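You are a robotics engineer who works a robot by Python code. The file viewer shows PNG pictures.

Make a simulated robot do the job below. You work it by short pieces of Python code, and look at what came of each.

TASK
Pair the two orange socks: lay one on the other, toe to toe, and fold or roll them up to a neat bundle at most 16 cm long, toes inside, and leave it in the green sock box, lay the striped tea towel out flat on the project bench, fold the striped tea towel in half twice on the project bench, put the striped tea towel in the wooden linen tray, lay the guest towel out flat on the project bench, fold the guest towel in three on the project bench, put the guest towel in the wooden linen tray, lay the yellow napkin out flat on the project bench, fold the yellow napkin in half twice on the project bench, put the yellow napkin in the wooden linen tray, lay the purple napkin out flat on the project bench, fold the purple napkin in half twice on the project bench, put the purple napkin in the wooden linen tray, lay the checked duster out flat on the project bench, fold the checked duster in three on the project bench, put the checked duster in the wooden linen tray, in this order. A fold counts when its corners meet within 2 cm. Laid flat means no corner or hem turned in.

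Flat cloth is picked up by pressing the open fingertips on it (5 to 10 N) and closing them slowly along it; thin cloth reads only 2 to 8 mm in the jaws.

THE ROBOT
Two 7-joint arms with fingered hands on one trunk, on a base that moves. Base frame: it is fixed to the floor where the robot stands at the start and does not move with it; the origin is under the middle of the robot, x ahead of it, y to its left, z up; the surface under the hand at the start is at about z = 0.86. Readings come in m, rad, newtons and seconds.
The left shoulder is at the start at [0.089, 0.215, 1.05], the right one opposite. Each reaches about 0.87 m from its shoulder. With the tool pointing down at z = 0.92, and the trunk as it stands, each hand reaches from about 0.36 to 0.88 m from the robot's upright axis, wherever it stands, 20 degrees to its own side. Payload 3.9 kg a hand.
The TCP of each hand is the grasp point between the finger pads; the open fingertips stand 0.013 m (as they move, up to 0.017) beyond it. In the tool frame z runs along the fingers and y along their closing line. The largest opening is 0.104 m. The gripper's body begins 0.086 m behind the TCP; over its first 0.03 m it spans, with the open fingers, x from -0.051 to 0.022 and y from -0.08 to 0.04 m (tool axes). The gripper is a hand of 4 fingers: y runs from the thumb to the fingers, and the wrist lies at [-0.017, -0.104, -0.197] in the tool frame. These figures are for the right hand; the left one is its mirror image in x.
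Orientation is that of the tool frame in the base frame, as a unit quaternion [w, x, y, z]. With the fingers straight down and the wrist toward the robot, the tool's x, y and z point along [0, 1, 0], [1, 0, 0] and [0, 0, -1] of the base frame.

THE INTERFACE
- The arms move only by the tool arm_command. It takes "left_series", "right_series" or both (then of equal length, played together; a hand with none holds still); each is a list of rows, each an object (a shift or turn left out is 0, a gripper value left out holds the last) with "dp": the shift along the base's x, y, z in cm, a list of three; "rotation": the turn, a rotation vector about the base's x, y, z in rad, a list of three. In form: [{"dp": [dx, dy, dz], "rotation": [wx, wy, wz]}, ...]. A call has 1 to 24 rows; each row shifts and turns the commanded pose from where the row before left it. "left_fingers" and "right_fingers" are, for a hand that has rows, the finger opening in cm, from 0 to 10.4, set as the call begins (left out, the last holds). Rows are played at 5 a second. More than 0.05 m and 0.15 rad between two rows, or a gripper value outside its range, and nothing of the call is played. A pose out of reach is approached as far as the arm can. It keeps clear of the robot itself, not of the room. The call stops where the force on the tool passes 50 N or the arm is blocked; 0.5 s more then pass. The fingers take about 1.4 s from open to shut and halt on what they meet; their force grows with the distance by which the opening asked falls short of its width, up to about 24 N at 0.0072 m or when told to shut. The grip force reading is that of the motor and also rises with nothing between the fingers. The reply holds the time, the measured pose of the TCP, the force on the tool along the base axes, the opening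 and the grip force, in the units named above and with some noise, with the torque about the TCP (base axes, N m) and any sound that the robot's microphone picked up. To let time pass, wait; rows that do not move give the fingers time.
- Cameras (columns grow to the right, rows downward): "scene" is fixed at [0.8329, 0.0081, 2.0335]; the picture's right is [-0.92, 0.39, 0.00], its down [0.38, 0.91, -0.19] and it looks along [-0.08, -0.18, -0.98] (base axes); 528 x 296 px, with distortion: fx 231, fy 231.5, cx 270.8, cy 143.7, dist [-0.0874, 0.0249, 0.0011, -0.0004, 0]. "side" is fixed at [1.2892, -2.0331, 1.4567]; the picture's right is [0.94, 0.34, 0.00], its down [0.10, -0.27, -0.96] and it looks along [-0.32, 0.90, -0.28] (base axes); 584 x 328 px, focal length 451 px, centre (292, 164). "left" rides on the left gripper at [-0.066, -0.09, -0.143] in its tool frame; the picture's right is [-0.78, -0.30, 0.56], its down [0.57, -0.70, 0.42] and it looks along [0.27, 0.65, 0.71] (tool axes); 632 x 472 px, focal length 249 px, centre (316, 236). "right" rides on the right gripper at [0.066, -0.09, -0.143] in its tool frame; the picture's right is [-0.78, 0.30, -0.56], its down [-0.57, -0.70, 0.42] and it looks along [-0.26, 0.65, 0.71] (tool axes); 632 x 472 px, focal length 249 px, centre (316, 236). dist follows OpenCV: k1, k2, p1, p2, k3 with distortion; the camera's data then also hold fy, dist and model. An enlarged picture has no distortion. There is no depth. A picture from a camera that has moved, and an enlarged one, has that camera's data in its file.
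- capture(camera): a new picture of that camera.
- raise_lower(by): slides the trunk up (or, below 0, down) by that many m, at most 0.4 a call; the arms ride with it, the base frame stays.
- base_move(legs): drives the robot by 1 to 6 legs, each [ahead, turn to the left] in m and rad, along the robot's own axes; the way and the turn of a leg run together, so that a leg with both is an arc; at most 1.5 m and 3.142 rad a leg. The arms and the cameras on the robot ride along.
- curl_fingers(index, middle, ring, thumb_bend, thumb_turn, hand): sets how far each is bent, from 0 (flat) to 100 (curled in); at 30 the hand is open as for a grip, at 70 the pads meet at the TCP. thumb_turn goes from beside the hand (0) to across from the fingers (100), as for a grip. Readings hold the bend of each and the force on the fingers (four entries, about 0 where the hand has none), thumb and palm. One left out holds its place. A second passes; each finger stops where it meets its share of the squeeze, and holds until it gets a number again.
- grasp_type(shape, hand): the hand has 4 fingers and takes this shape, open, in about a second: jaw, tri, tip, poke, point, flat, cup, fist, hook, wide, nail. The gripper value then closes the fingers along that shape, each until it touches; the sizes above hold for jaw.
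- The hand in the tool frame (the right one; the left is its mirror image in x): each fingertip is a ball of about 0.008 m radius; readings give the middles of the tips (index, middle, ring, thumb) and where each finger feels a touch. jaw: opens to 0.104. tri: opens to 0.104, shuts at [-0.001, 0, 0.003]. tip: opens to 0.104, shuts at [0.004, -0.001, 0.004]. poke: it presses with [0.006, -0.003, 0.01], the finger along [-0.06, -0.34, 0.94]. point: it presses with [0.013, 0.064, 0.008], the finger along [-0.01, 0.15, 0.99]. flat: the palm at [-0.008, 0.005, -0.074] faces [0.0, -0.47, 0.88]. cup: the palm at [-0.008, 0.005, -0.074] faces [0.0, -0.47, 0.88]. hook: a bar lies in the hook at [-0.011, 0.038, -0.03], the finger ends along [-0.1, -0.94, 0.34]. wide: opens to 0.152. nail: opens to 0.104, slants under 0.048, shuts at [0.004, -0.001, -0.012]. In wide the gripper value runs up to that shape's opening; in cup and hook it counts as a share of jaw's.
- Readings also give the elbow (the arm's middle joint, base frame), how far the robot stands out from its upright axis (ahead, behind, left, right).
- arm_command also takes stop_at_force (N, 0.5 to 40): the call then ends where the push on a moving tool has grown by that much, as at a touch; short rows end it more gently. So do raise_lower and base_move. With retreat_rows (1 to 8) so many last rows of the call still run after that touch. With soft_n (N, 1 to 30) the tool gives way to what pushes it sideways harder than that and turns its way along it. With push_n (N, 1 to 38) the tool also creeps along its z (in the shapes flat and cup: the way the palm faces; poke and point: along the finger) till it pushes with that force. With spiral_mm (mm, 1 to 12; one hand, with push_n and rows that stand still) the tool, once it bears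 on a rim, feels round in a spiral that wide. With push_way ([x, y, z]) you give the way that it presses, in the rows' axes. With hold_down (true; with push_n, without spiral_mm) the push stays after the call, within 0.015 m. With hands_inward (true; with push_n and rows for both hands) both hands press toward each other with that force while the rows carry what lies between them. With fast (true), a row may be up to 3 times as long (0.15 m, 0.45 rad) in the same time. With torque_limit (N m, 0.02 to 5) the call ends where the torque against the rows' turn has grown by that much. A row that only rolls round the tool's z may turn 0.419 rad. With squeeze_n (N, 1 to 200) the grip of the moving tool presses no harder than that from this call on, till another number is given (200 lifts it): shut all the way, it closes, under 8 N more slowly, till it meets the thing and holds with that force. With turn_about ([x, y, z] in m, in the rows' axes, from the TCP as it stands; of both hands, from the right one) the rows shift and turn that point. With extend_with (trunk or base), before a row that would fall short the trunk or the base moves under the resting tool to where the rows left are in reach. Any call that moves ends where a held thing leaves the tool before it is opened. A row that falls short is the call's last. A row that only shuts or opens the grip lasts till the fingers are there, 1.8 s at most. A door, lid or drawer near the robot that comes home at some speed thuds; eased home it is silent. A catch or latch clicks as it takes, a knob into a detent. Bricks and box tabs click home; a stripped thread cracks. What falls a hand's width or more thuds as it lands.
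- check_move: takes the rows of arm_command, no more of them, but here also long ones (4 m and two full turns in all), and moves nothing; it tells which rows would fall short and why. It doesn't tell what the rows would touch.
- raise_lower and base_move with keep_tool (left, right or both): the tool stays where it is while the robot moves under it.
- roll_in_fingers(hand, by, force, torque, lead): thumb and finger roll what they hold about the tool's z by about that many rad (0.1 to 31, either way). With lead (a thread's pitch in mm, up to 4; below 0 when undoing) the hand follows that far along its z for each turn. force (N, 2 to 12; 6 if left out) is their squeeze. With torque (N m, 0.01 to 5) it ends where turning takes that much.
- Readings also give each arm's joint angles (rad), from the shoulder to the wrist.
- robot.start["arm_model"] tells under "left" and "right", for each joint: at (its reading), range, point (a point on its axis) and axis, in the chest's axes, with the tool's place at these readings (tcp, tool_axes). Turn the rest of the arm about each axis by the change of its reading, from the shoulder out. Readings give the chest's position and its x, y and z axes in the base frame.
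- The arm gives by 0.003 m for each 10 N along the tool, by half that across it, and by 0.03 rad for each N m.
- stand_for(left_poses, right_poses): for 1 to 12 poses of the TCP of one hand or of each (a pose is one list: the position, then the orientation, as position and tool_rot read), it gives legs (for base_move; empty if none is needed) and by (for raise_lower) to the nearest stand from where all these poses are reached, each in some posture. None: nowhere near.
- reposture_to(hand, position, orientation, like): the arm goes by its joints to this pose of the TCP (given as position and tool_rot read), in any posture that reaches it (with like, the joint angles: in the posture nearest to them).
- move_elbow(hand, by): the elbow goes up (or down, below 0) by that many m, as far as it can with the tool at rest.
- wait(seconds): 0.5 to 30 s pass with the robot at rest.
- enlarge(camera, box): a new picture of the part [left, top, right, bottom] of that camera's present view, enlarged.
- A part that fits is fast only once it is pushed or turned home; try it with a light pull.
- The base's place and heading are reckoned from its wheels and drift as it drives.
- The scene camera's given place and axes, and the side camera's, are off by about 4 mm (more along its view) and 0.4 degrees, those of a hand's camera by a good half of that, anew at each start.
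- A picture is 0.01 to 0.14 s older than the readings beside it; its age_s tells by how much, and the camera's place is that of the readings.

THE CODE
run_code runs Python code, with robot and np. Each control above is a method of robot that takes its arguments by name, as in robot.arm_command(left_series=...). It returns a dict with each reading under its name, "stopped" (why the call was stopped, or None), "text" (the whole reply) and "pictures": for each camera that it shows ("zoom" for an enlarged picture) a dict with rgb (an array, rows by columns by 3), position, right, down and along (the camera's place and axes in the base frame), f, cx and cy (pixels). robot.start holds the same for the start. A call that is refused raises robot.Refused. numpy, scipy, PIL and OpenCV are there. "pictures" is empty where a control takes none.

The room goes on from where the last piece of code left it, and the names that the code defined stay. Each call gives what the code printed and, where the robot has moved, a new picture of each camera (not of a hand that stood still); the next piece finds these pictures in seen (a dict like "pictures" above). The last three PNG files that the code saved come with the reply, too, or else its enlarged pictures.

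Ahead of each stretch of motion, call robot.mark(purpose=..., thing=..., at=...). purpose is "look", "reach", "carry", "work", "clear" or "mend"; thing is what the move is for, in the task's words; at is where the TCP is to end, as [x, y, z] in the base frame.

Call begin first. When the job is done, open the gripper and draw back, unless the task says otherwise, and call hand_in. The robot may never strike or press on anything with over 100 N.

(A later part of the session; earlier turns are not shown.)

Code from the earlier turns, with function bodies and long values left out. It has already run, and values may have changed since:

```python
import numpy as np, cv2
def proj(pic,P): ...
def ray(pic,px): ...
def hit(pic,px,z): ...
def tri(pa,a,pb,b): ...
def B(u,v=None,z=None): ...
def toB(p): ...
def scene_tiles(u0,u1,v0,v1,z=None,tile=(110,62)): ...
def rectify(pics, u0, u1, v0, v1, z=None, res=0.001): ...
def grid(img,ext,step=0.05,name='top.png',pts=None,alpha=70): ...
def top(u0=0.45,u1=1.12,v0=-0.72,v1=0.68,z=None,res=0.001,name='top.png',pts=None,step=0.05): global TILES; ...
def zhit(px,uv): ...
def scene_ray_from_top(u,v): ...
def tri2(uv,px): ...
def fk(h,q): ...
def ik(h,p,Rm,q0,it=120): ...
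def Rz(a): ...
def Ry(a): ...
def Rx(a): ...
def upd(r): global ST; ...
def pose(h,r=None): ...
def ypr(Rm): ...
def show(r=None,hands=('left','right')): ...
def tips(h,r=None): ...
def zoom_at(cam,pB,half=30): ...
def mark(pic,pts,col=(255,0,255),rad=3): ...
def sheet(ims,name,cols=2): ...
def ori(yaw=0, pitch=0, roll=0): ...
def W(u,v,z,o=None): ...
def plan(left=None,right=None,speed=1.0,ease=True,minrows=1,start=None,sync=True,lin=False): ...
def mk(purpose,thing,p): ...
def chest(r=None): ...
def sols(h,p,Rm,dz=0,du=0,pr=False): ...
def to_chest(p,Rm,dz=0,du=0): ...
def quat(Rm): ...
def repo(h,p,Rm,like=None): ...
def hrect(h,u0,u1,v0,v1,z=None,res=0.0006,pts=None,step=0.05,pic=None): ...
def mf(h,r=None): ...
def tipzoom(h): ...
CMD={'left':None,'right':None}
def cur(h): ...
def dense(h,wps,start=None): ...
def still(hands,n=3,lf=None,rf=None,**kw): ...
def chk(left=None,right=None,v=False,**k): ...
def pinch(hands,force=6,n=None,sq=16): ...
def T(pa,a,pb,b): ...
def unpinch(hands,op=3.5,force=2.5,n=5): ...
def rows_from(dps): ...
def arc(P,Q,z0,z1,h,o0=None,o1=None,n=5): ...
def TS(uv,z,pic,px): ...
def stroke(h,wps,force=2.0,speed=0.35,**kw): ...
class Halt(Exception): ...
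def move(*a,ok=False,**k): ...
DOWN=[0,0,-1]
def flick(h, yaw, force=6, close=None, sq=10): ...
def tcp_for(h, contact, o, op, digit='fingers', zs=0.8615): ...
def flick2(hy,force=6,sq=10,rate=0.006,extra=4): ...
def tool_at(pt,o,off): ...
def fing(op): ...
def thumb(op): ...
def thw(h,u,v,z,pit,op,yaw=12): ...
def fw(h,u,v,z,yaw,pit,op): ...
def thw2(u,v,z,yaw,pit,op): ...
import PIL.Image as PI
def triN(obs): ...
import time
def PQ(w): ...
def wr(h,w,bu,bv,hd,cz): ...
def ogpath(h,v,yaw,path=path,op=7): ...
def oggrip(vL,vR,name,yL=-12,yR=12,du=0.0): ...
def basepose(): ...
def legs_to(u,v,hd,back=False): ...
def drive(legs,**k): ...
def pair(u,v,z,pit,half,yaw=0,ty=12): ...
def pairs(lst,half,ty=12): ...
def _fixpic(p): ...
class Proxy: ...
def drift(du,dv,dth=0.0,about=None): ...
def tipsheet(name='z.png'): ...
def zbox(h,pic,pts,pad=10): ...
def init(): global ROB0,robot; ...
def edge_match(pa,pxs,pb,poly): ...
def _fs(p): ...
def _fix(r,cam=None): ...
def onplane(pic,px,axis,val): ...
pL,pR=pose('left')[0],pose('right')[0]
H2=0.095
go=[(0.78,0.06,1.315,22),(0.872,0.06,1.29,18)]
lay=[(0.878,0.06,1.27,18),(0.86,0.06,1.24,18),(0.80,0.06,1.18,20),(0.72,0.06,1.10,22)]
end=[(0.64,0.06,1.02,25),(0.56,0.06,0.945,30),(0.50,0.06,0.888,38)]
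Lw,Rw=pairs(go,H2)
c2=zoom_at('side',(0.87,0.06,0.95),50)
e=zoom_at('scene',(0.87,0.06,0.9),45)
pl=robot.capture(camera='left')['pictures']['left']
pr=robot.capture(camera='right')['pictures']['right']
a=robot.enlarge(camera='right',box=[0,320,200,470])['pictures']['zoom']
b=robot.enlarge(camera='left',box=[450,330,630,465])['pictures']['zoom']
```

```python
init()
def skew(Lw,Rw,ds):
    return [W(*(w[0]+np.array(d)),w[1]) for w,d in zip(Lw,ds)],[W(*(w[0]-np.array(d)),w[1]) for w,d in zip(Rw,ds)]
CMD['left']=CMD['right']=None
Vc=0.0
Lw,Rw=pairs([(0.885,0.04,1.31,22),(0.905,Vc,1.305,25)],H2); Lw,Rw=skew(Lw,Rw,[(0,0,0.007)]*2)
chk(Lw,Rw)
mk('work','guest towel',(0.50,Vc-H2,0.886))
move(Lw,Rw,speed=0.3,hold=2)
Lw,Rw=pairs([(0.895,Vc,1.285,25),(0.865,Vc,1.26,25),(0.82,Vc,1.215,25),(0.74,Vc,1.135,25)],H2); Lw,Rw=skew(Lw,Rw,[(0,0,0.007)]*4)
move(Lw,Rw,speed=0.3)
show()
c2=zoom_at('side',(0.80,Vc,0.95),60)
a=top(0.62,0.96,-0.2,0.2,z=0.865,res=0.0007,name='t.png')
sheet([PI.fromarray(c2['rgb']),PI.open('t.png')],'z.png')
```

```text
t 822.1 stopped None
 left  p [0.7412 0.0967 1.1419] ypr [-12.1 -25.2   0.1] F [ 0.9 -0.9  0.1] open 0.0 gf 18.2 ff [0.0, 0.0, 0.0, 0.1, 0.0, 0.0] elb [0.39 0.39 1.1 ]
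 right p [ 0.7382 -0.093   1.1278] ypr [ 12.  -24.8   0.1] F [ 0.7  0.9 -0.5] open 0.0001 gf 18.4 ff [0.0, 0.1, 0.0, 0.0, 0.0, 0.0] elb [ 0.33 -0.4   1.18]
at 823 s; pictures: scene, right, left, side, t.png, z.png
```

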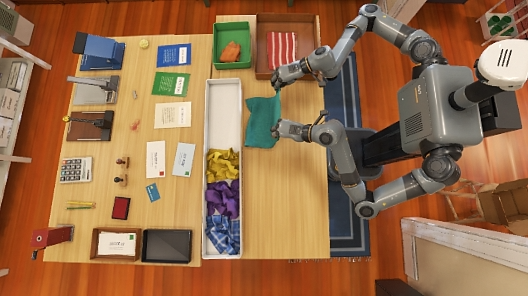

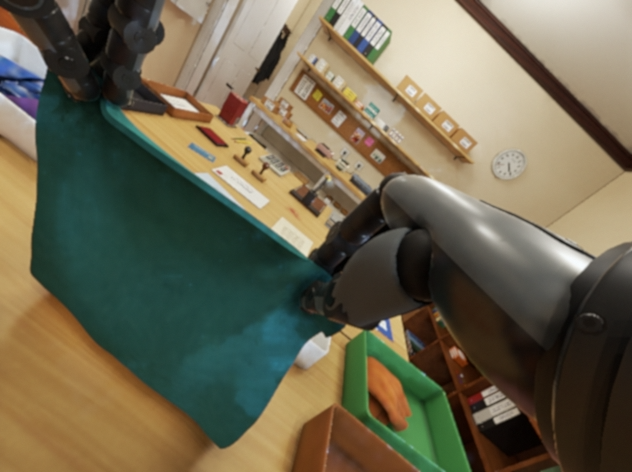

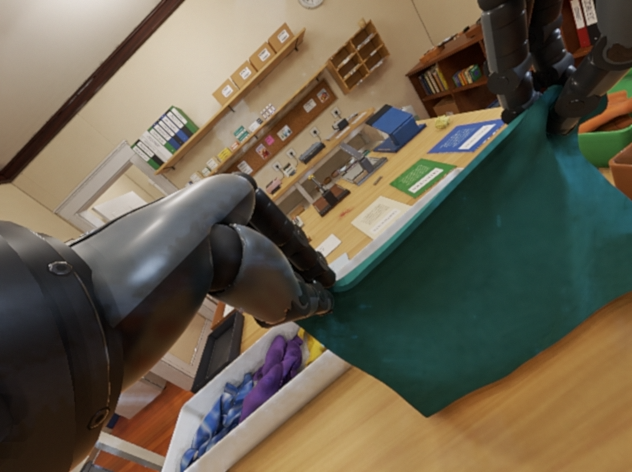

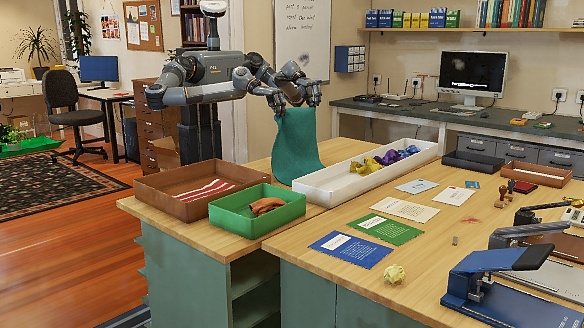

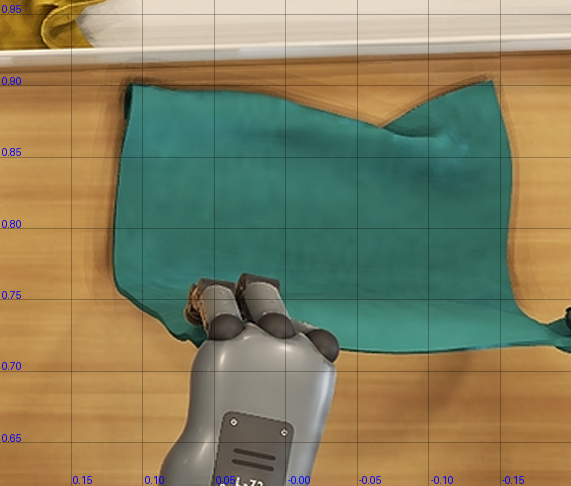

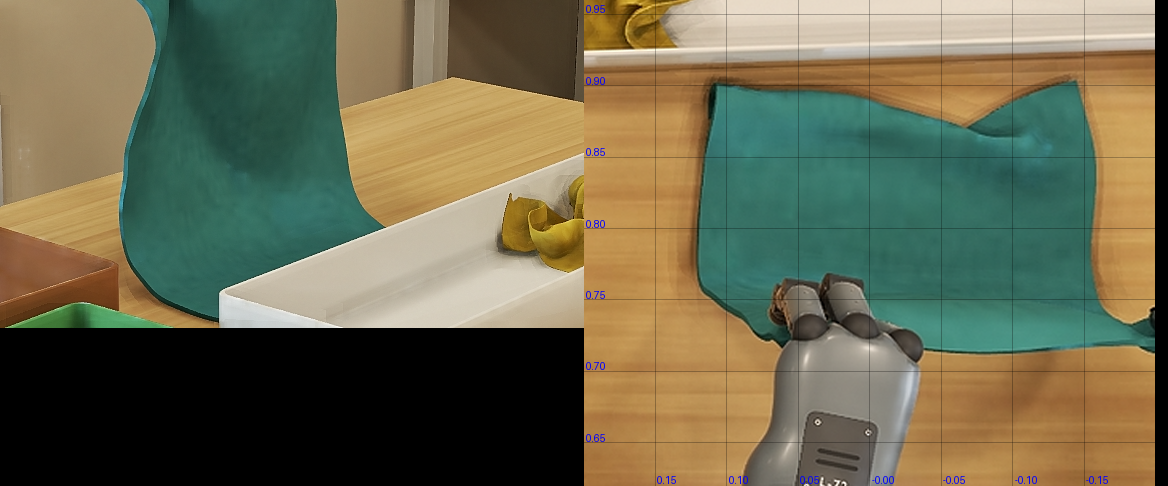

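```python
init()
Vc=-0.025
wp=[(0.79,-0.005,1.22,26),(0.85,-0.015,1.33,30),(0.89,Vc,1.395,35),(0.955,Vc,1.39,38)]
wp2=[(0.955,Vc,1.35,36),(0.93,Vc,1.29,32),(0.87,Vc,1.20,27),(0.78,Vc,1.10,25),(0.68,Vc,1.015,26)]
Lw,Rw=pairs(wp+wp2,H2); Lw,Rw=skew(Lw,Rw,[(0,0,0.005)]*9)
chk(Lw,Rw)
```

```text
at 823 s; pictures: scene, side
```

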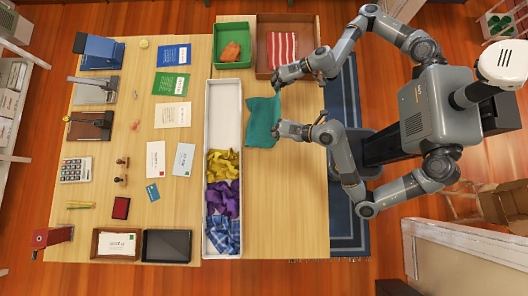

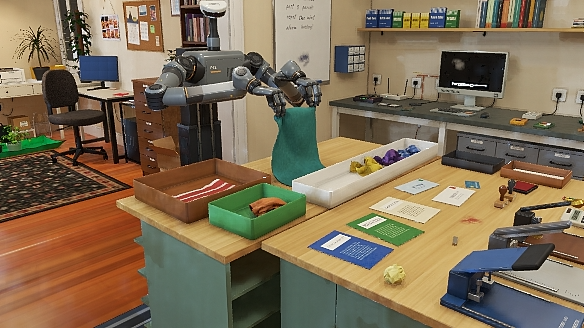

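```python
init()
mk('mend','guest towel',(0.60,Vc-H2,0.97))
Lw,Rw=pairs(wp,H2); Lw,Rw=skew(Lw,Rw,[(0,0,0.005)]*4); move(Lw,Rw,speed=0.5,hold=2)
wp2=[(0.945,Vc,1.345,36),(0.88,Vc,1.295,32),(0.80,Vc,1.20,28),(0.71,Vc,1.09,25),(0.62,Vc,0.99,27)]
Lw,Rw=pairs(wp2,H2); Lw,Rw=skew(Lw,Rw,[(0,0,0.005)]*5); move(Lw,Rw,speed=0.4)
show()
c2=zoom_at('side',(0.80,Vc,0.93),50)
a=top(0.55,1.02,-0.25,0.2,z=0.865,res=0.0008,name='t.png')
sheet([PI.fromarray(c2['rgb']),PI.open('t.png')],'z.png')
```

```text
t 834.3 stopped None
 left  p [0.6203 0.0697 0.993 ] ypr [-11.7 -27.   -0.1] F [ 0.4 -1.5  0. ] open 0.0 gf 17.8 ff [0.0, 0.1, 0.0, 0.0, 0.1, 0.0] elb [0.28 0.41 1.03]
 right p [ 0.6189 -0.1179  0.9875] ypr [ 11.7 -26.9  -0.1] F [-0.2  0.   0.5] open 0.0001 gf 17.8 ff [0.0, 0.1, 0.1, 0.0, 0.1, 0.0] elb [ 0.2  -0.42  1.12]
at 834 s; pictures: scene, right, left, side, t.png, z.png
```

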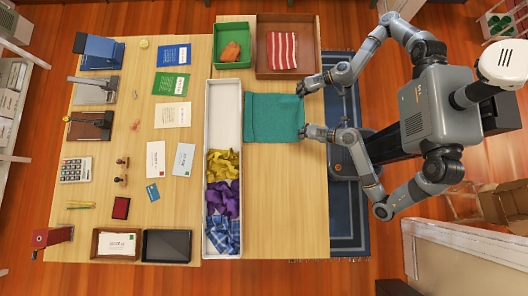

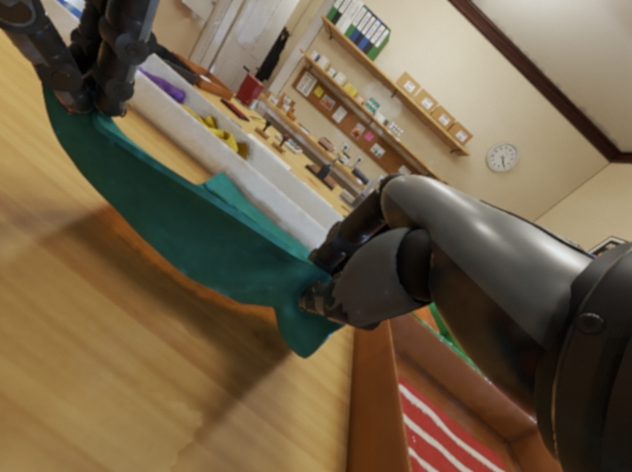

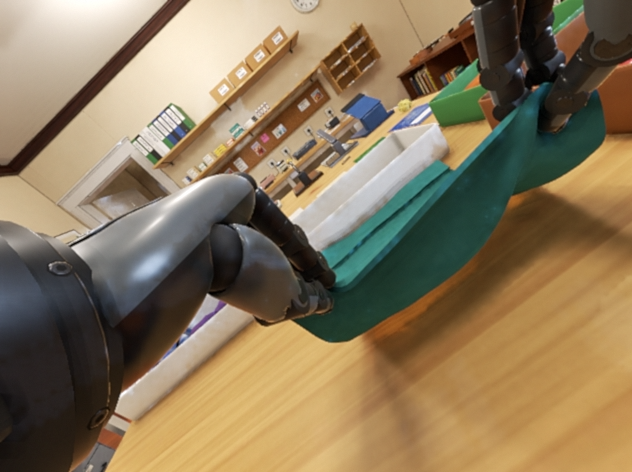

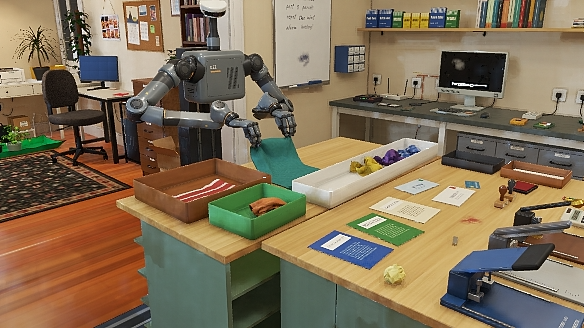

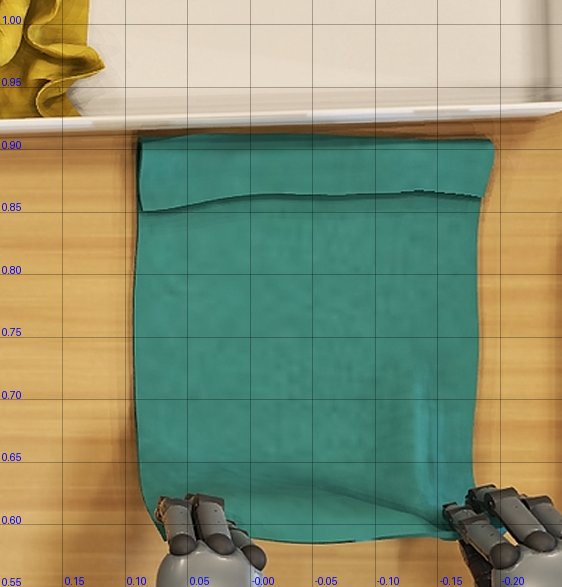

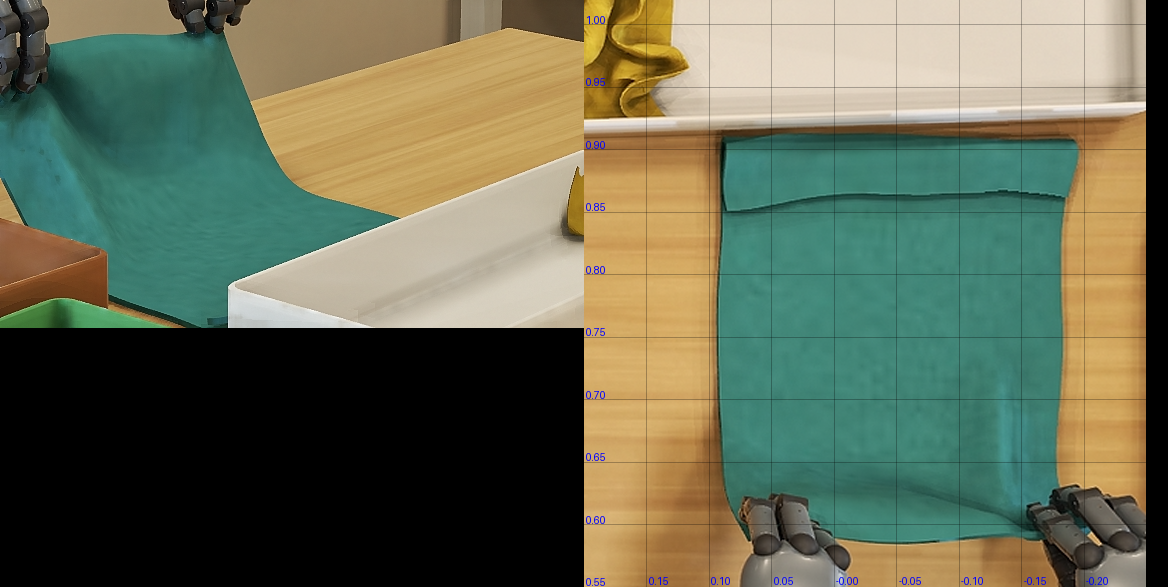

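```python
init()
mk('mend','guest towel',(0.87,Vc-H2,1.315))
Lw,Rw=pairs([(0.70,Vc,1.09,25),(0.79,Vc,1.21,25),(0.85,Vc,1.30,25),(0.87,Vc,1.318,25)],H2); Lw,Rw=skew(Lw,Rw,[(0,0,0.005)]*4); move(Lw,Rw,speed=0.5,hold=2)
show(); time.sleep(2.5)
a=robot.enlarge(camera='right',box=[0,290,260,471])['pictures']['zoom']; b=robot.enlarge(camera='left',box=[420,310,631,471])['pictures']['zoom']
c2=zoom_at('side',(0.87,Vc,0.95),45)
t=top(0.75,1.0,-0.25,0.2,z=0.88,res=0.0008,name='t.png')
sheet([PI.fromarray(a['rgb']),PI.fromarray(b['rgb']),PI.fromarray(c2['rgb']),PI.open('t.png')],'z.png')
```

```text
t 839.0 stopped None
 left  p [0.8701 0.0694 1.3245] ypr [-12.3 -25.1   0.2] F [ 0.3 -1.8 -1.4] open 0.0 gf 17.8 ff [0.1, 0.0, 0.1, 0.0, 0.0, 0.0] elb [0.48 0.3  1.25]
 right p [ 0.8717 -0.123   1.3099] ypr [ 12.2 -25.1   0.2] F [-0.3  1.7 -0.6] open 0.0001 gf 18.1 ff [0.1, 0.0, 0.1, 0.1, 0.0, 0.0] elb [ 0.43 -0.32  1.28]
at 843 s; pictures: scene, right, left, side, t.png, z.png
```

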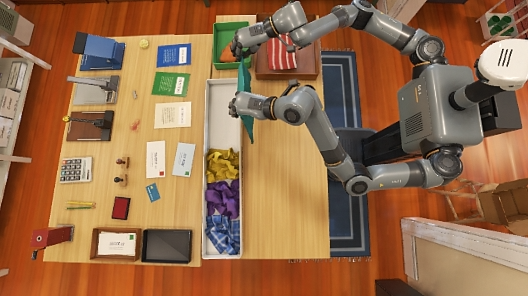

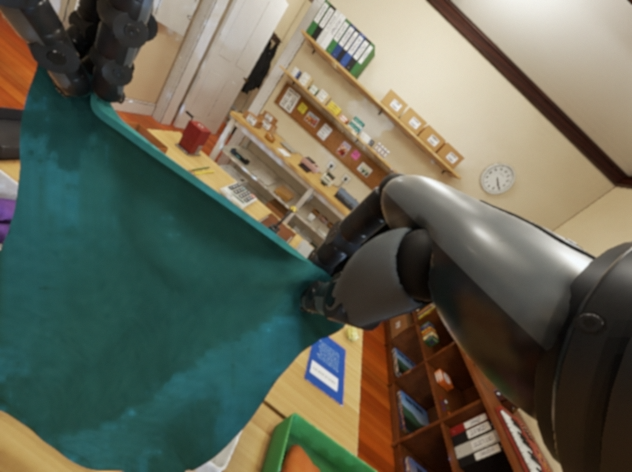

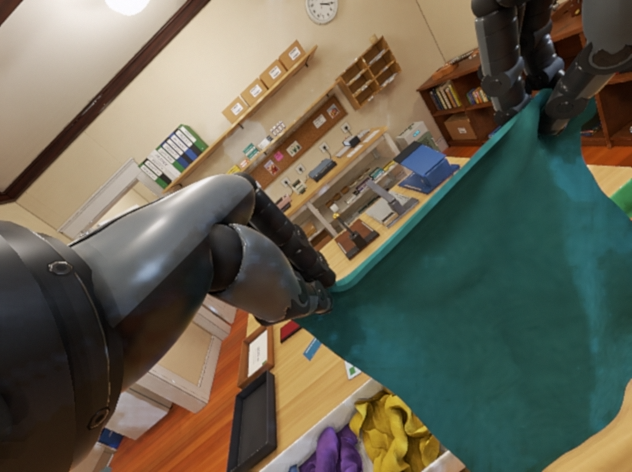

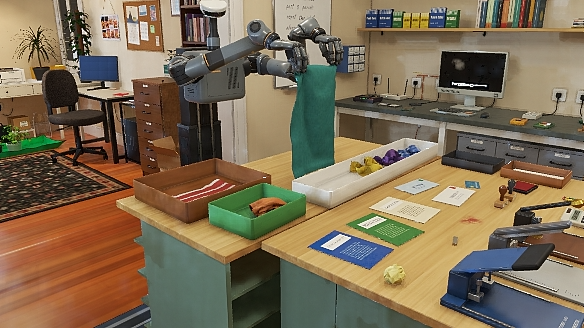

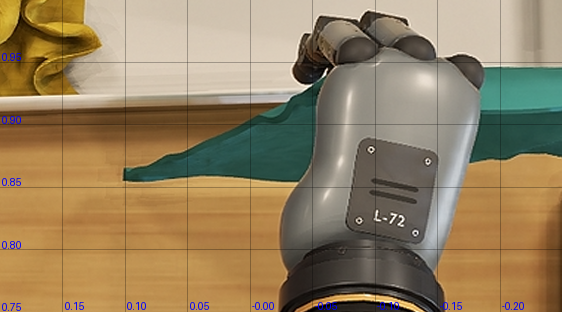

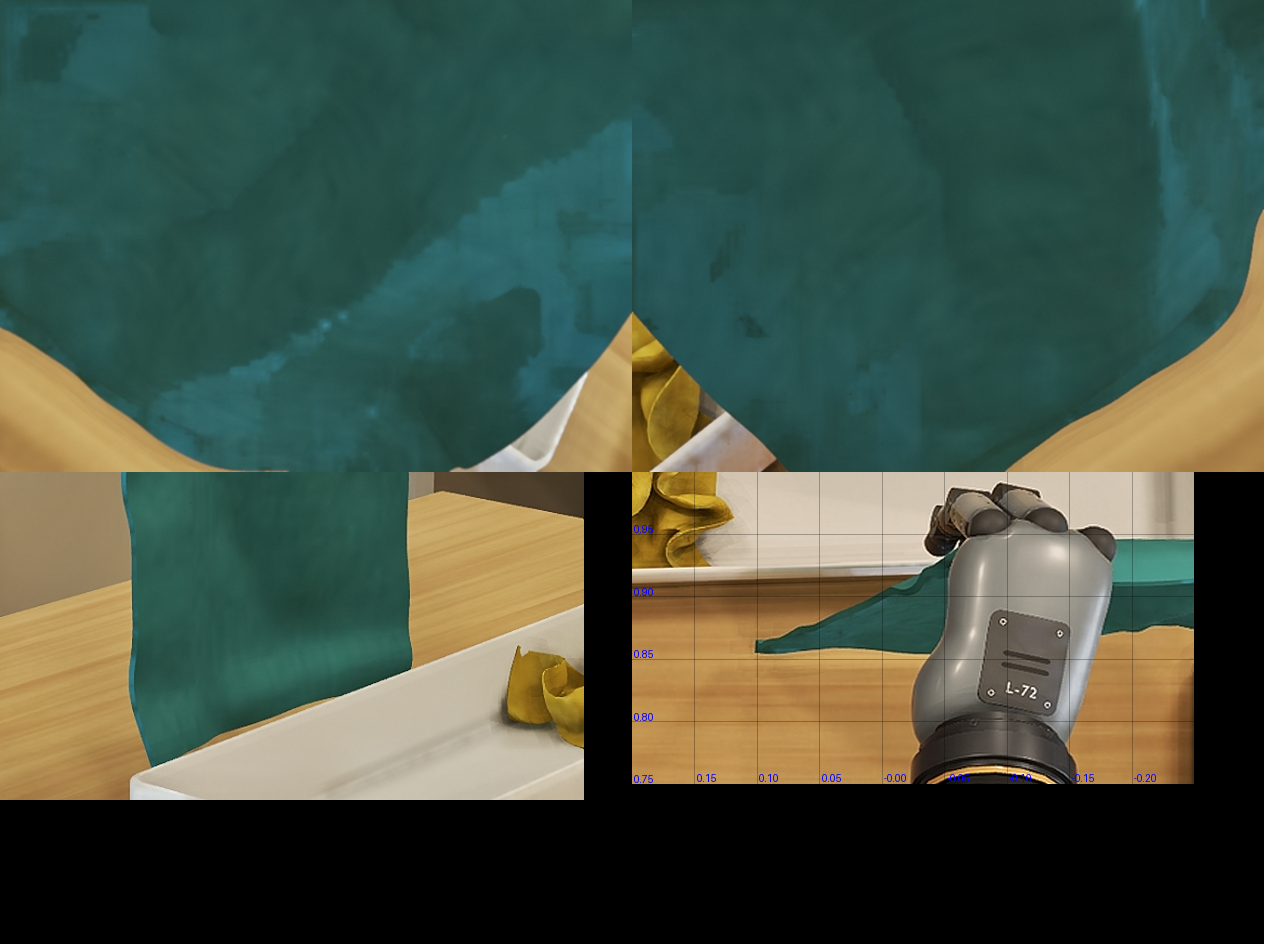

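```python
init()
print([onplane(c2,q,0,u) for q,u in (((152,294),0.875),((200,275),0.862),((300,235),0.86),((410,196),0.862))])
print([onplane(c2,q,1,v) for q,v in (((152,294),-0.165),((410,196),0.10))])
```

```text
[array([ 0.875, -0.16 ,  0.901]), array([ 0.862, -0.103,  0.896]), array([ 0.86 , -0.004,  0.898]), array([0.862, 0.107, 0.9  ])]
[array([ 0.879, -0.165,  0.904]), array([0.868, 0.1  , 0.903])]
at 843 s; pictures: none, as the robot has not moved
```

```python
init()
mk('work','guest towel',(0.49,Vc-H2,0.886))
Lw,Rw=pairs([(0.903,Vc,1.292,25)],H2); Lw,Rw=skew(Lw,Rw,[(0,0,0.007)]); move(Lw,Rw,speed=0.25,hold=1)
Lw,Rw=pairs([(0.882,Vc,1.275,25),(0.85,Vc,1.257,25),(0.80,Vc,1.21,25),(0.72,Vc,1.125,25)],H2); Lw,Rw=skew(Lw,Rw,[(0,0,0.007)]*4); move(Lw,Rw,speed=0.4)
show()
t=top(0.62,1.0,-0.25,0.2,z=0.865,res=0.0007,name='t.png')
```

```text
t 847.3 stopped None
 left  p [0.7192 0.0699 1.1325] ypr [-12.3 -25.1   0.2] F [-1.  -0.2  0.1] open 0.0 gf 18.2 ff [0.1, 0.1, 0.1, 0.0, 0.1, 0.0] elb [0.38 0.38 1.08]
 right p [ 0.7206 -0.1182  1.1194] ypr [ 11.9 -25.   -0.3] F [-0.3  0.6  0.1] open 0.0001 gf 18.2 ff [0.1, 0.0, 0.0, 0.0, 0.0, 0.1] elb [ 0.3  -0.41  1.18]
at 848 s; pictures: scene, right, left, side, t.png
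```

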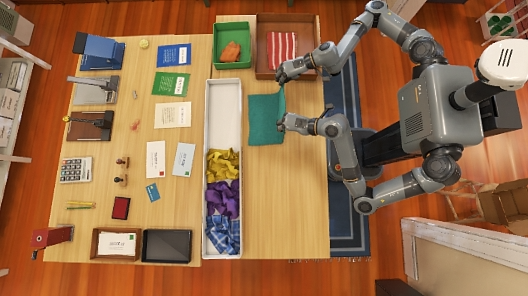

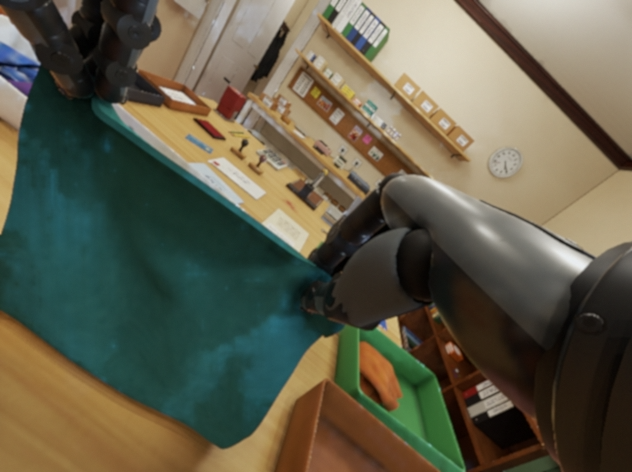

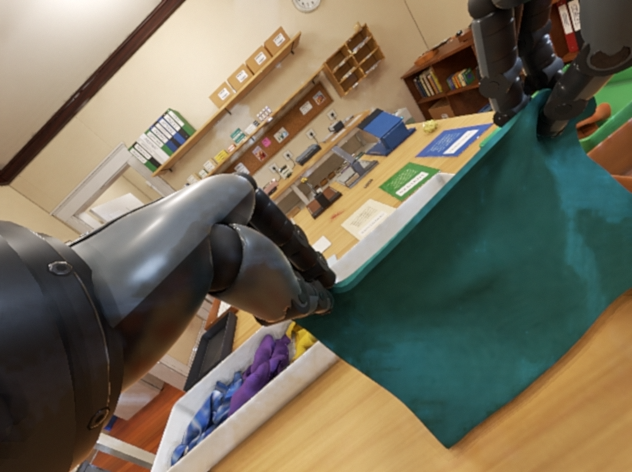

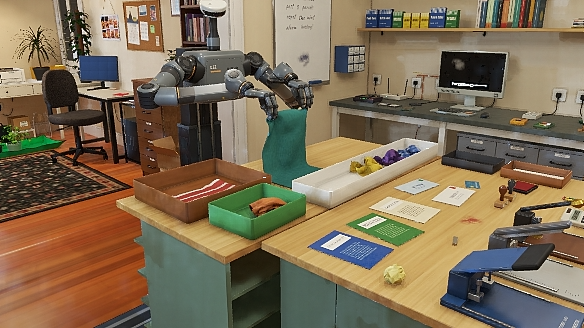

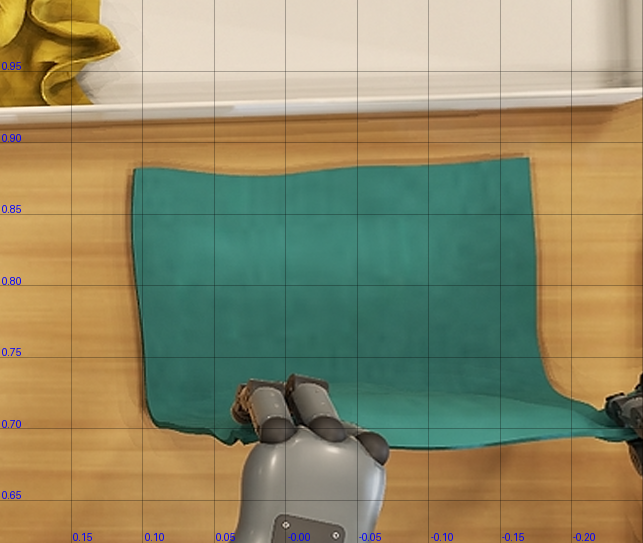

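```python
init()
Lw,Rw=pairs([(0.64,Vc,1.04,27),(0.56,Vc,0.96,33),(0.50,Vc,0.905,41),(0.472,Vc,0.883,48)],H2); Lw,Rw=skew(Lw,Rw,[(-0.002,0,0.006),(-0.003,0,0.004),(-0.004,0,0.002),(-0.005,0,0)])
chk(Lw,Rw); move(Lw,Rw,speed=0.45)
show()
mk('clear','guest towel',(0.42,Vc-H2,0.92))
Lw,Rw=pairs([(0.468,Vc,0.880,48)],H2); Lw,Rw=skew(Lw,Rw,[(-0.005,0,0)]); move(Lw,Rw,lf=3.2,rf=3.2,minrows=3)
Lw,Rw=pairs([(0.44,Vc,0.876,46),(0.418,Vc,0.89,38),(0.425,Vc,0.93,25),(0.48,Vc,0.965,10)],H2); chk(Lw,Rw); move(Lw,Rw,speed=0.5)
show()
t=top(0.40,0.96,-0.25,0.2,z=0.864,res=0.0007,name='t.png')
```

```text
OFF right [-0.0011 -0.0005 -0.0052] 
t 852.1 stopped None
 left  p [0.4657 0.068  0.8801] ypr [-12.4 -48.    0.3] F [ 0.9 -1.2  0.3] open 0.0 gf 17.4 ff [0.0, 0.1, 0.0, 0.0, 0.0, 0.0] elb [0.16 0.44 1.03]
 right p [ 0.4759 -0.1205  0.8778] ypr [ 12.1 -48.2   0.1] F [1.3 2.1 0. ] open 0.0001 gf 17.5 ff [0.0, 0.0, 0.0, 0.0, 0.1, 0.0] elb [ 0.04 -0.38  1.09]
6 rows: right hand would fall short: row 5, 6 (row 5: joint 4 at its end (1 is at the shoulder); short by 0.032 m and 0.122 rad; another posture of the arm reaches the last pose; with extend_with the robot looks for a place from which the rows are in reach)
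OFF left [-0.0416  0.0002 -0.0234] loaded
OFF right [-0.0463 -0.0021 -0.0303] loaded
t 855.7 stopped None
 left  p [0.4384 0.0702 0.9416] ypr [-11.8 -19.2  -0.1] F [-0.3  0.2 -4.3] open 0.0312 gf 0.0 ff [0.0, 0.0, 0.1, 0.0, 0.0, 0.1] elb [0.14 0.42 1.01]
 right p [ 0.4337 -0.1221  0.9347] ypr [ 11.9 -20.9   0.2] F [-1.3 -0.1 -3.1] open 0.0334 gf 0.1 ff [0.0, 0.0, 0.0, 0.1, 0.1, 0.0] elb [ 0.05 -0.42  1.15]
at 856 s; pictures: scene, right, left, side, t.png
```

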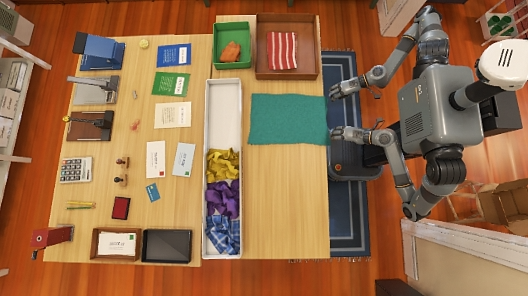

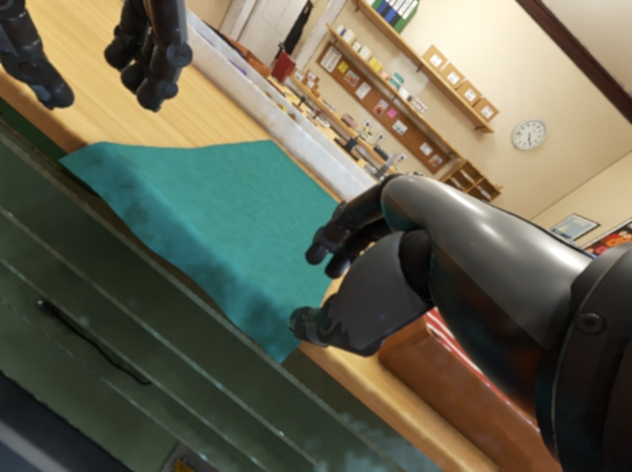

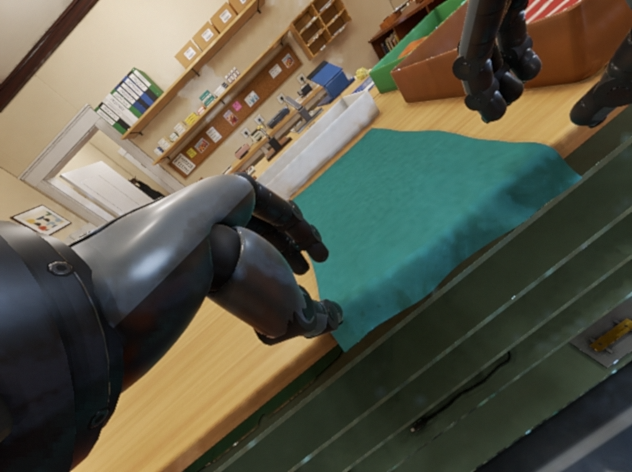

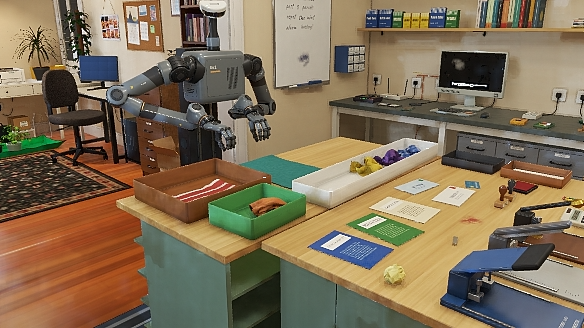

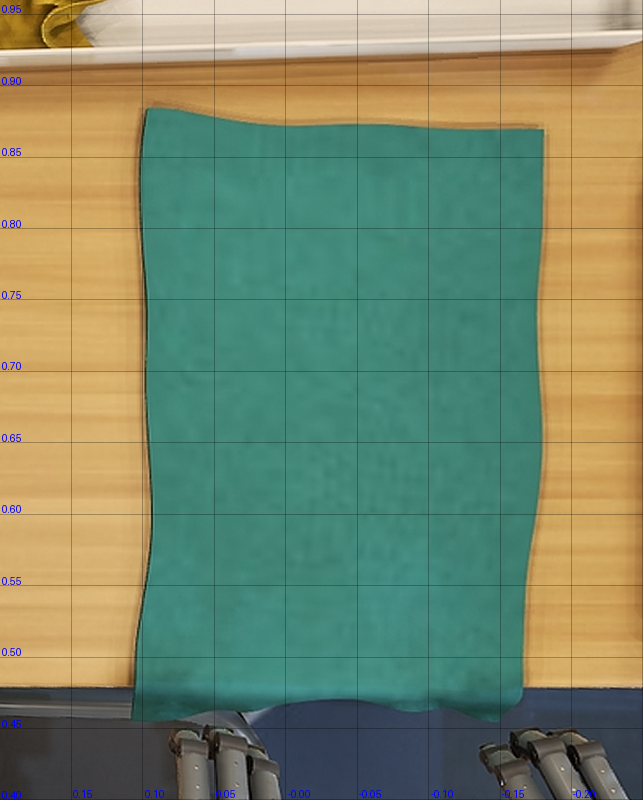

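```python
init()
pl=robot.capture(camera='left')['pictures']['left']; pr=robot.capture(camera='right')['pictures']['right']
print(T(pr,(58,161),pl,(343,353)),T(pr,(282,363),pl,(583,177)))
print('far R',T(pr,(322,207),pl,(372,128)), onplane(pl,(372,128),2,0.864),'far L',onplane(pr,(271,141),2,0.864))
t=top(0.84,0.95,-0.25,0.2,z=0.86,res=0.0004,name='t.png',step=0.01)
a=hrect('left',0.8,0.98,-0.25,0.15,z=0.86,res=0.0004,step=0.01); a.save('h.png')
```

```text
(array([0.458, 0.111, 0.85 ]), np.float64(0.0045)) (array([ 0.454, -0.162,  0.834]), np.float64(0.0007))
far R (array([ 0.62 , -0.09 ,  0.935]), np.float64(0.0248)) [ 0.884 -0.185  0.864] far L [0.887 0.101 0.864]
at 856 s; pictures: t.png, h.png
```

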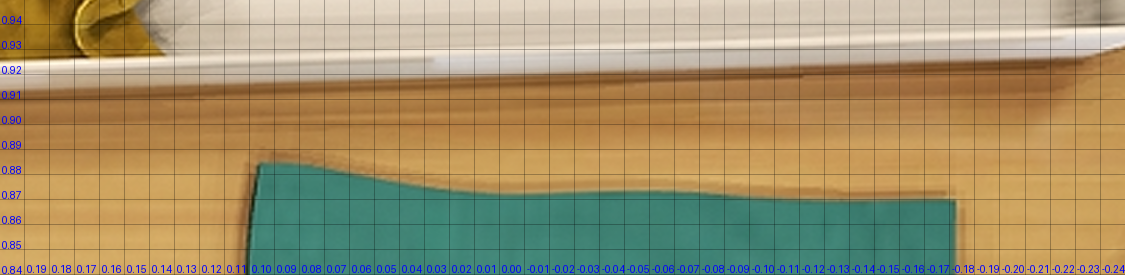

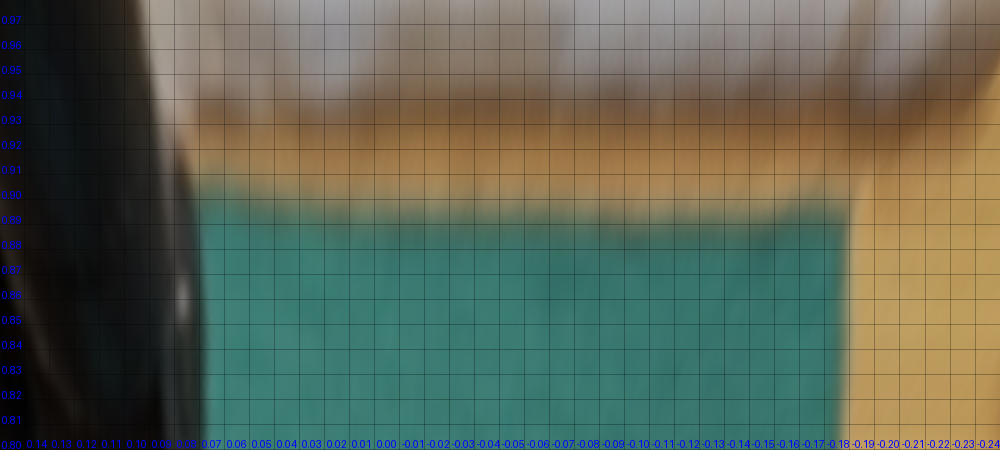

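```python
init()
CMD['left']=CMD['right']=None
Lw=[W(0.52,0.072,0.95,ori(-9,18)),W(0.69,0.075,0.925,ori(-3,4)),W(0.740,0.074,0.882,ori(0,0))]
Rw=[W(0.515,-0.13,0.945,ori(9,19)),W(0.68,-0.15,0.925,ori(3,4)),W(0.726,-0.153,0.882,ori(0,0))]
chk(Lw,Rw)
mk('reach','guest towel',(0.726,-0.153,0.875))
move(Lw,Rw,speed=0.7,lf=5.2,rf=5.2)
still(['left','right'],5,push_n=3,push_way=DOWN)
show()
pl_,pr_=pose('left')[0],pose('right')[0]
CMD['left']=CMD['right']=None
mk('work','guest towel',(pr_[0]+0.046,pr_[1],pr_[2]))
move([W(pl_[0]+0.026,pl_[1],pl_[2],ori(0,0))],[W(pr_[0]+0.044,pr_[1],pr_[2],ori(0,0))],speed=0.25,push_n=3,push_way=DOWN)
show()
t=top(0.44,0.96,-0.25,0.2,z=0.864,res=0.0007,name='t.png')
```

```text
OFF right [0.0025 0.0013 0.0073] 
t 859.9 stopped None
 left  p [0.7386 0.074  0.8801] ypr [-0.3 -0.2  0.3] F [ 0.6  0.6 -0.1] open 0.0516 gf 0.1 ff [0.0, 0.0, 0.0, 0.1, 0.1, 0.0] elb [0.36 0.3  1.03]
 right p [ 0.7275 -0.1524  0.8824] ypr [-0.1 -0.3 -0. ] F [-0.7 -0.1  0.3] open 0.0509 gf 0.0 ff [0.1, 0.0, 0.0, 0.0, 0.1, 0.1] elb [ 0.32 -0.35  1.09]
t 861.3 stopped None
 left  p [0.7657 0.0739 0.8752] ypr [ 0.3 -0.3 -0.2] F [-1.2  0.1  3.2] open 0.0521 gf 0.0 ff [0.0, 0.0, 0.0, 0.1, 0.0, 0.0] elb [0.37 0.28 1.04]
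 right p [ 0.7706 -0.151   0.8774] ypr [-0.1 -0.3 -0. ] F [ 0.1 -1.2  1. ] open 0.0506 gf 0.1 ff [0.1, 0.1, 0.0, 0.0, 0.1, 0.0] elb [ 0.36 -0.32  1.1 ]
at 862 s; pictures: scene, right, left, side, t.png
```

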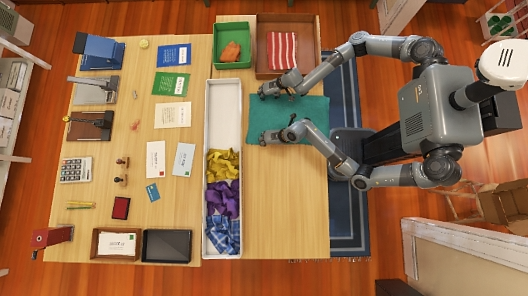

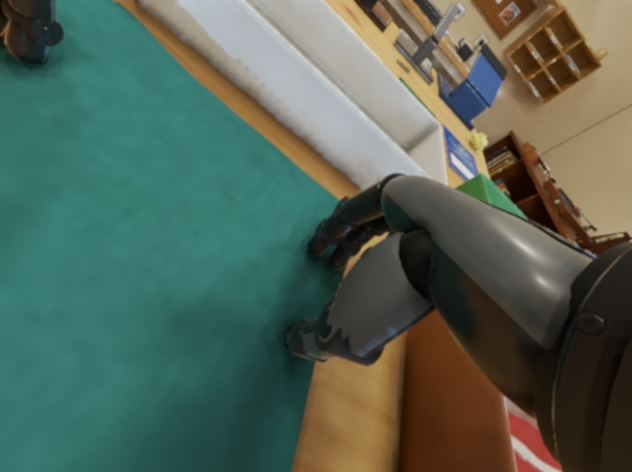

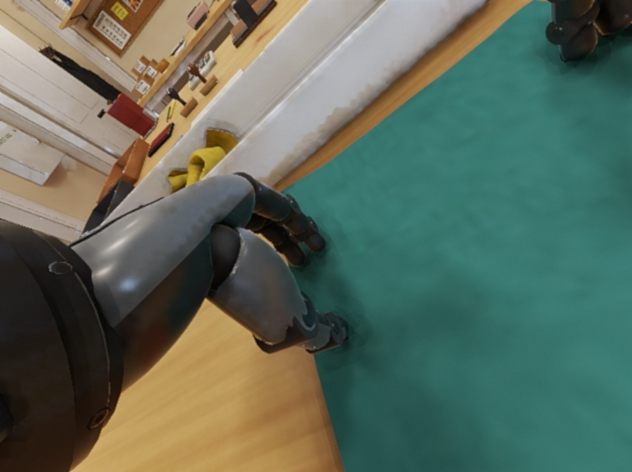

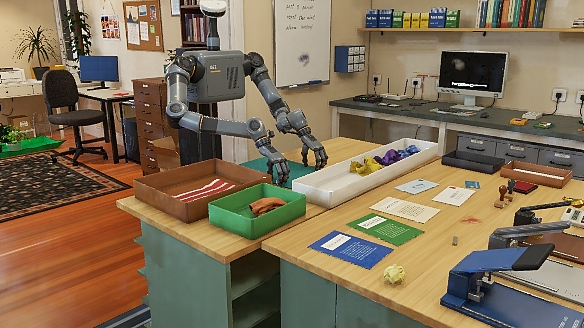

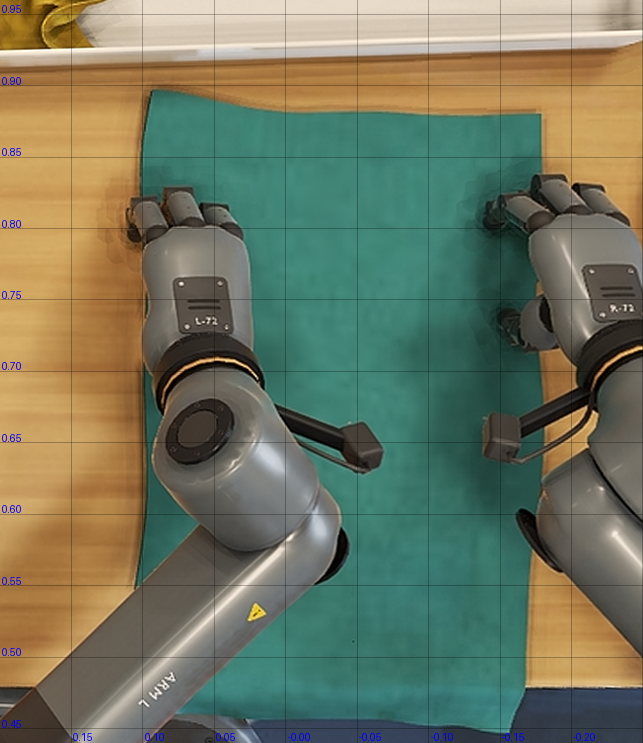

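```python
init()
def press(hands,F=3,frac=0.6,nmax=5,**k):
    for i in range(nmax):
        still(hands,3,push_n=F,push_way=DOWN,**k)
        if all(mf(h)[2]>frac*F for h in hands): break
    for h in hands: CMD[h]=None
    print('press',[(np.round(pose(h)[0],4).tolist(),round(float(mf(h)[2]),1)) for h in hands])
def shift(d,hands=('left','right'),speed=0.25,**k):
    w={}
    for h in hands:
        p,R=pose(h); dd=d[h] if isinstance(d,dict) else d; w[h]=[W(*(p+np.array(dd)),R)]; CMD[h]=None
    move(w.get('left'),w.get('right'),speed=speed,**k)
press(['left','right'],3)
shift({'left':(0.015,0,0),'right':(0.036,0,0)},push_n=3,push_way=DOWN)
mk('clear','guest towel',(0.78,-0.152,0.905))
shift({'left':(0,0,0.028),'right':(0,0,0.028)},speed=0.5)
upd(robot.wait(seconds=1.0))
show()
t=top(0.44,0.96,-0.25,0.2,z=0.864,res=0.0007,name='t.png')
c2=zoom_at('side',(0.6,-0.05,0.87),45); sheet([PI.fromarray(c2['rgb'])],'z.png')
```

```text
press [([0.7656, 0.074, 0.8752], 2.9), ([0.7705, -0.1509, 0.8754], 3.5)]
t 867.1 stopped None
 left  p [0.7821 0.0733 0.9033] ypr [ 0.3 -0.1 -0.2] F [-0.7 -0.4 -0.4] open 0.0515 gf 0.1 ff [0.1, 0.1, 0.0, 0.1, 0.0, 0.0] elb [0.39 0.29 1.06]
 right p [ 0.8071 -0.1514  0.901 ] ypr [ 0.1  0.1 -0.2] F [ 0.2 -0.1 -0.4] open 0.0516 gf 0.1 ff [0.0, 0.0, 0.1, 0.1, 0.0, 0.2] elb [ 0.38 -0.3   1.11]
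at 867 s; pictures: scene, right, left, side, t.png, z.png
```

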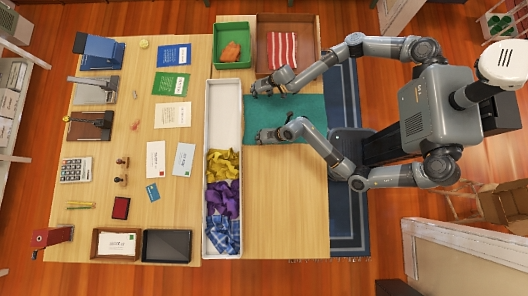

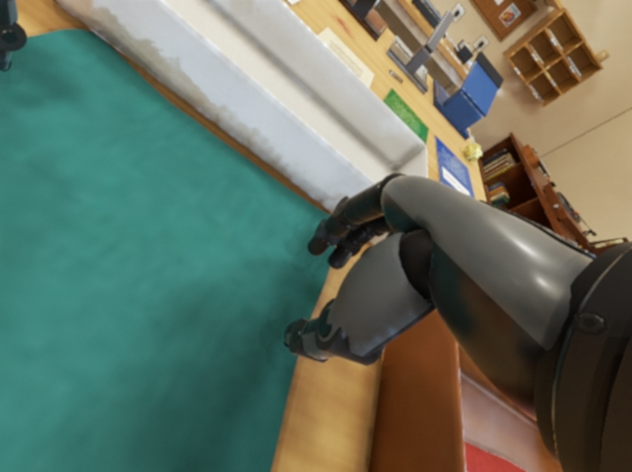

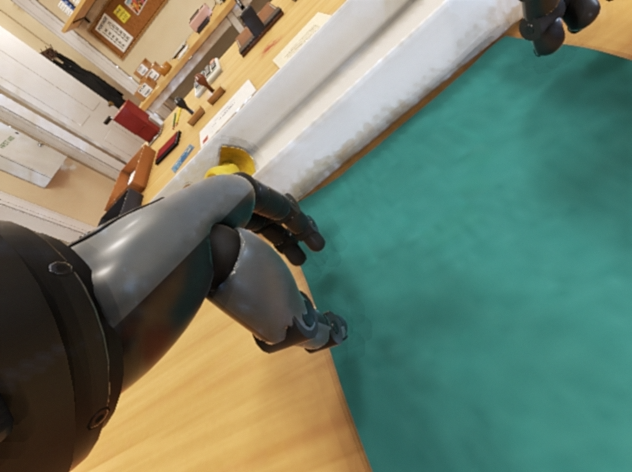

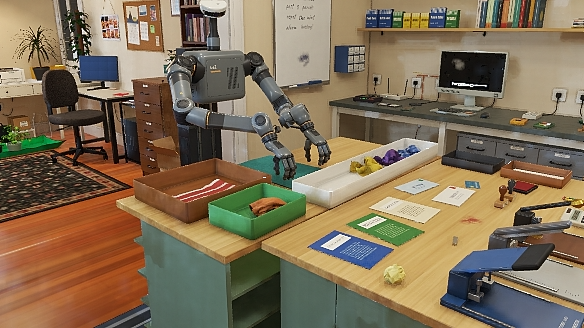

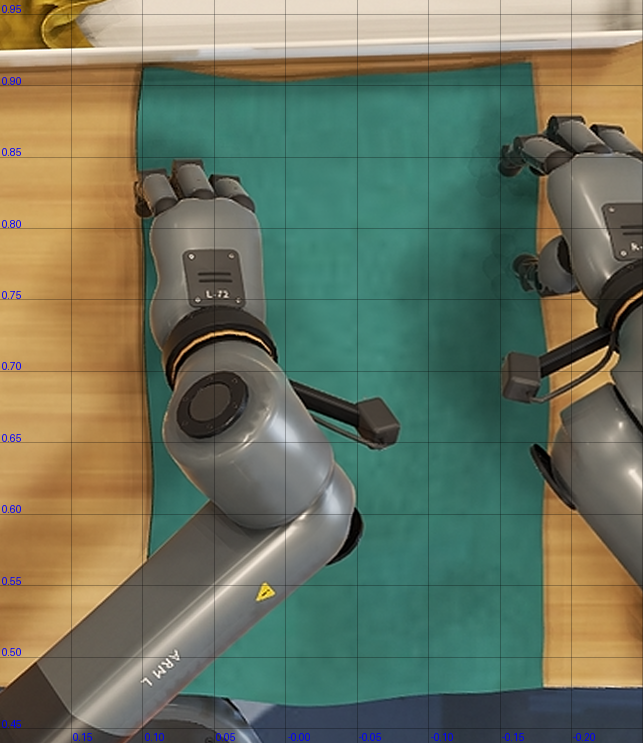

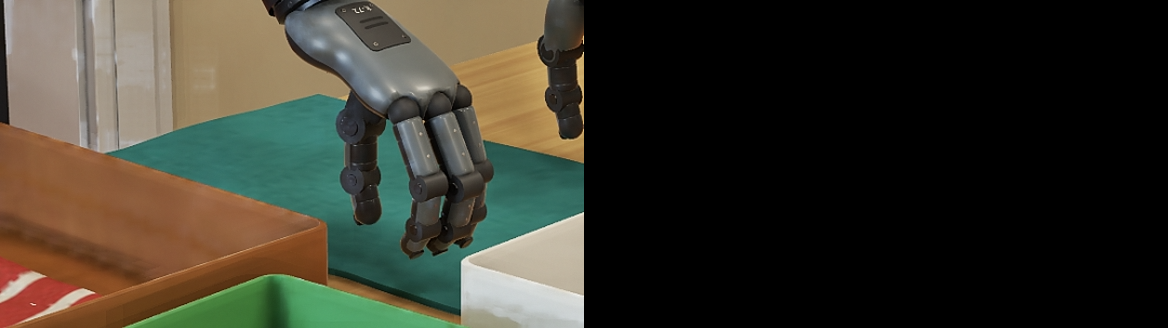

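```python
init()
CMD['left']=CMD['right']=None
Lw=[W(0.770,0.077,0.892,ori(0,0)),W(0.768,0.078,0.8775,ori(0,0))]; Rw=[W(0.776,-0.154,0.892,ori(0,0)),W(0.769,-0.155,0.8775,ori(0,0))]
mk('reach','guest towel',(0.769,-0.155,0.875))
move(Lw,Rw,speed=0.4)
press(['left','right'],6,frac=0.5)
pinch(['left','right'],7)
show()
t=top(0.44,0.96,-0.25,0.2,z=0.864,res=0.0008,name='t.png')
c2=zoom_at('side',(0.77,-0.05,0.88),35); sheet([PI.fromarray(c2['rgb']),PI.open('t.png')],'z.png')
```

```text
press [([0.7673, 0.0768, 0.8751], 5.1), ([0.7695, -0.1554, 0.875], 5.3)]
pinch [('left', np.float64(0.8752), 0.0, 6.8, [0.0, -0.2, 7.0]), ('right', np.float64(0.8751), 0.0, 7.4, [0.1, 0.3, 6.9])]
t 874.0 stopped None
 left  p [0.7644 0.0756 0.8752] ypr [-0.3 -0.2 -0.5] F [-0.8 -0.7  5.4] open 0.0 gf 6.8 ff [0.0, 0.0, 0.0, 0.0, 0.1, 0.0] elb [0.38 0.29 1.05]
 right p [ 0.7694 -0.1537  0.8751] ypr [ 0.  -0.3  0.1] F [-0.8  1.   6.8] open 0.0 gf 7.4 ff [0.0, 0.0, 0.0, 0.0, 0.0, 0.1] elb [ 0.35 -0.32  1.1 ]
at 874 s; pictures: scene, right, left, side, t.png, z.png
```

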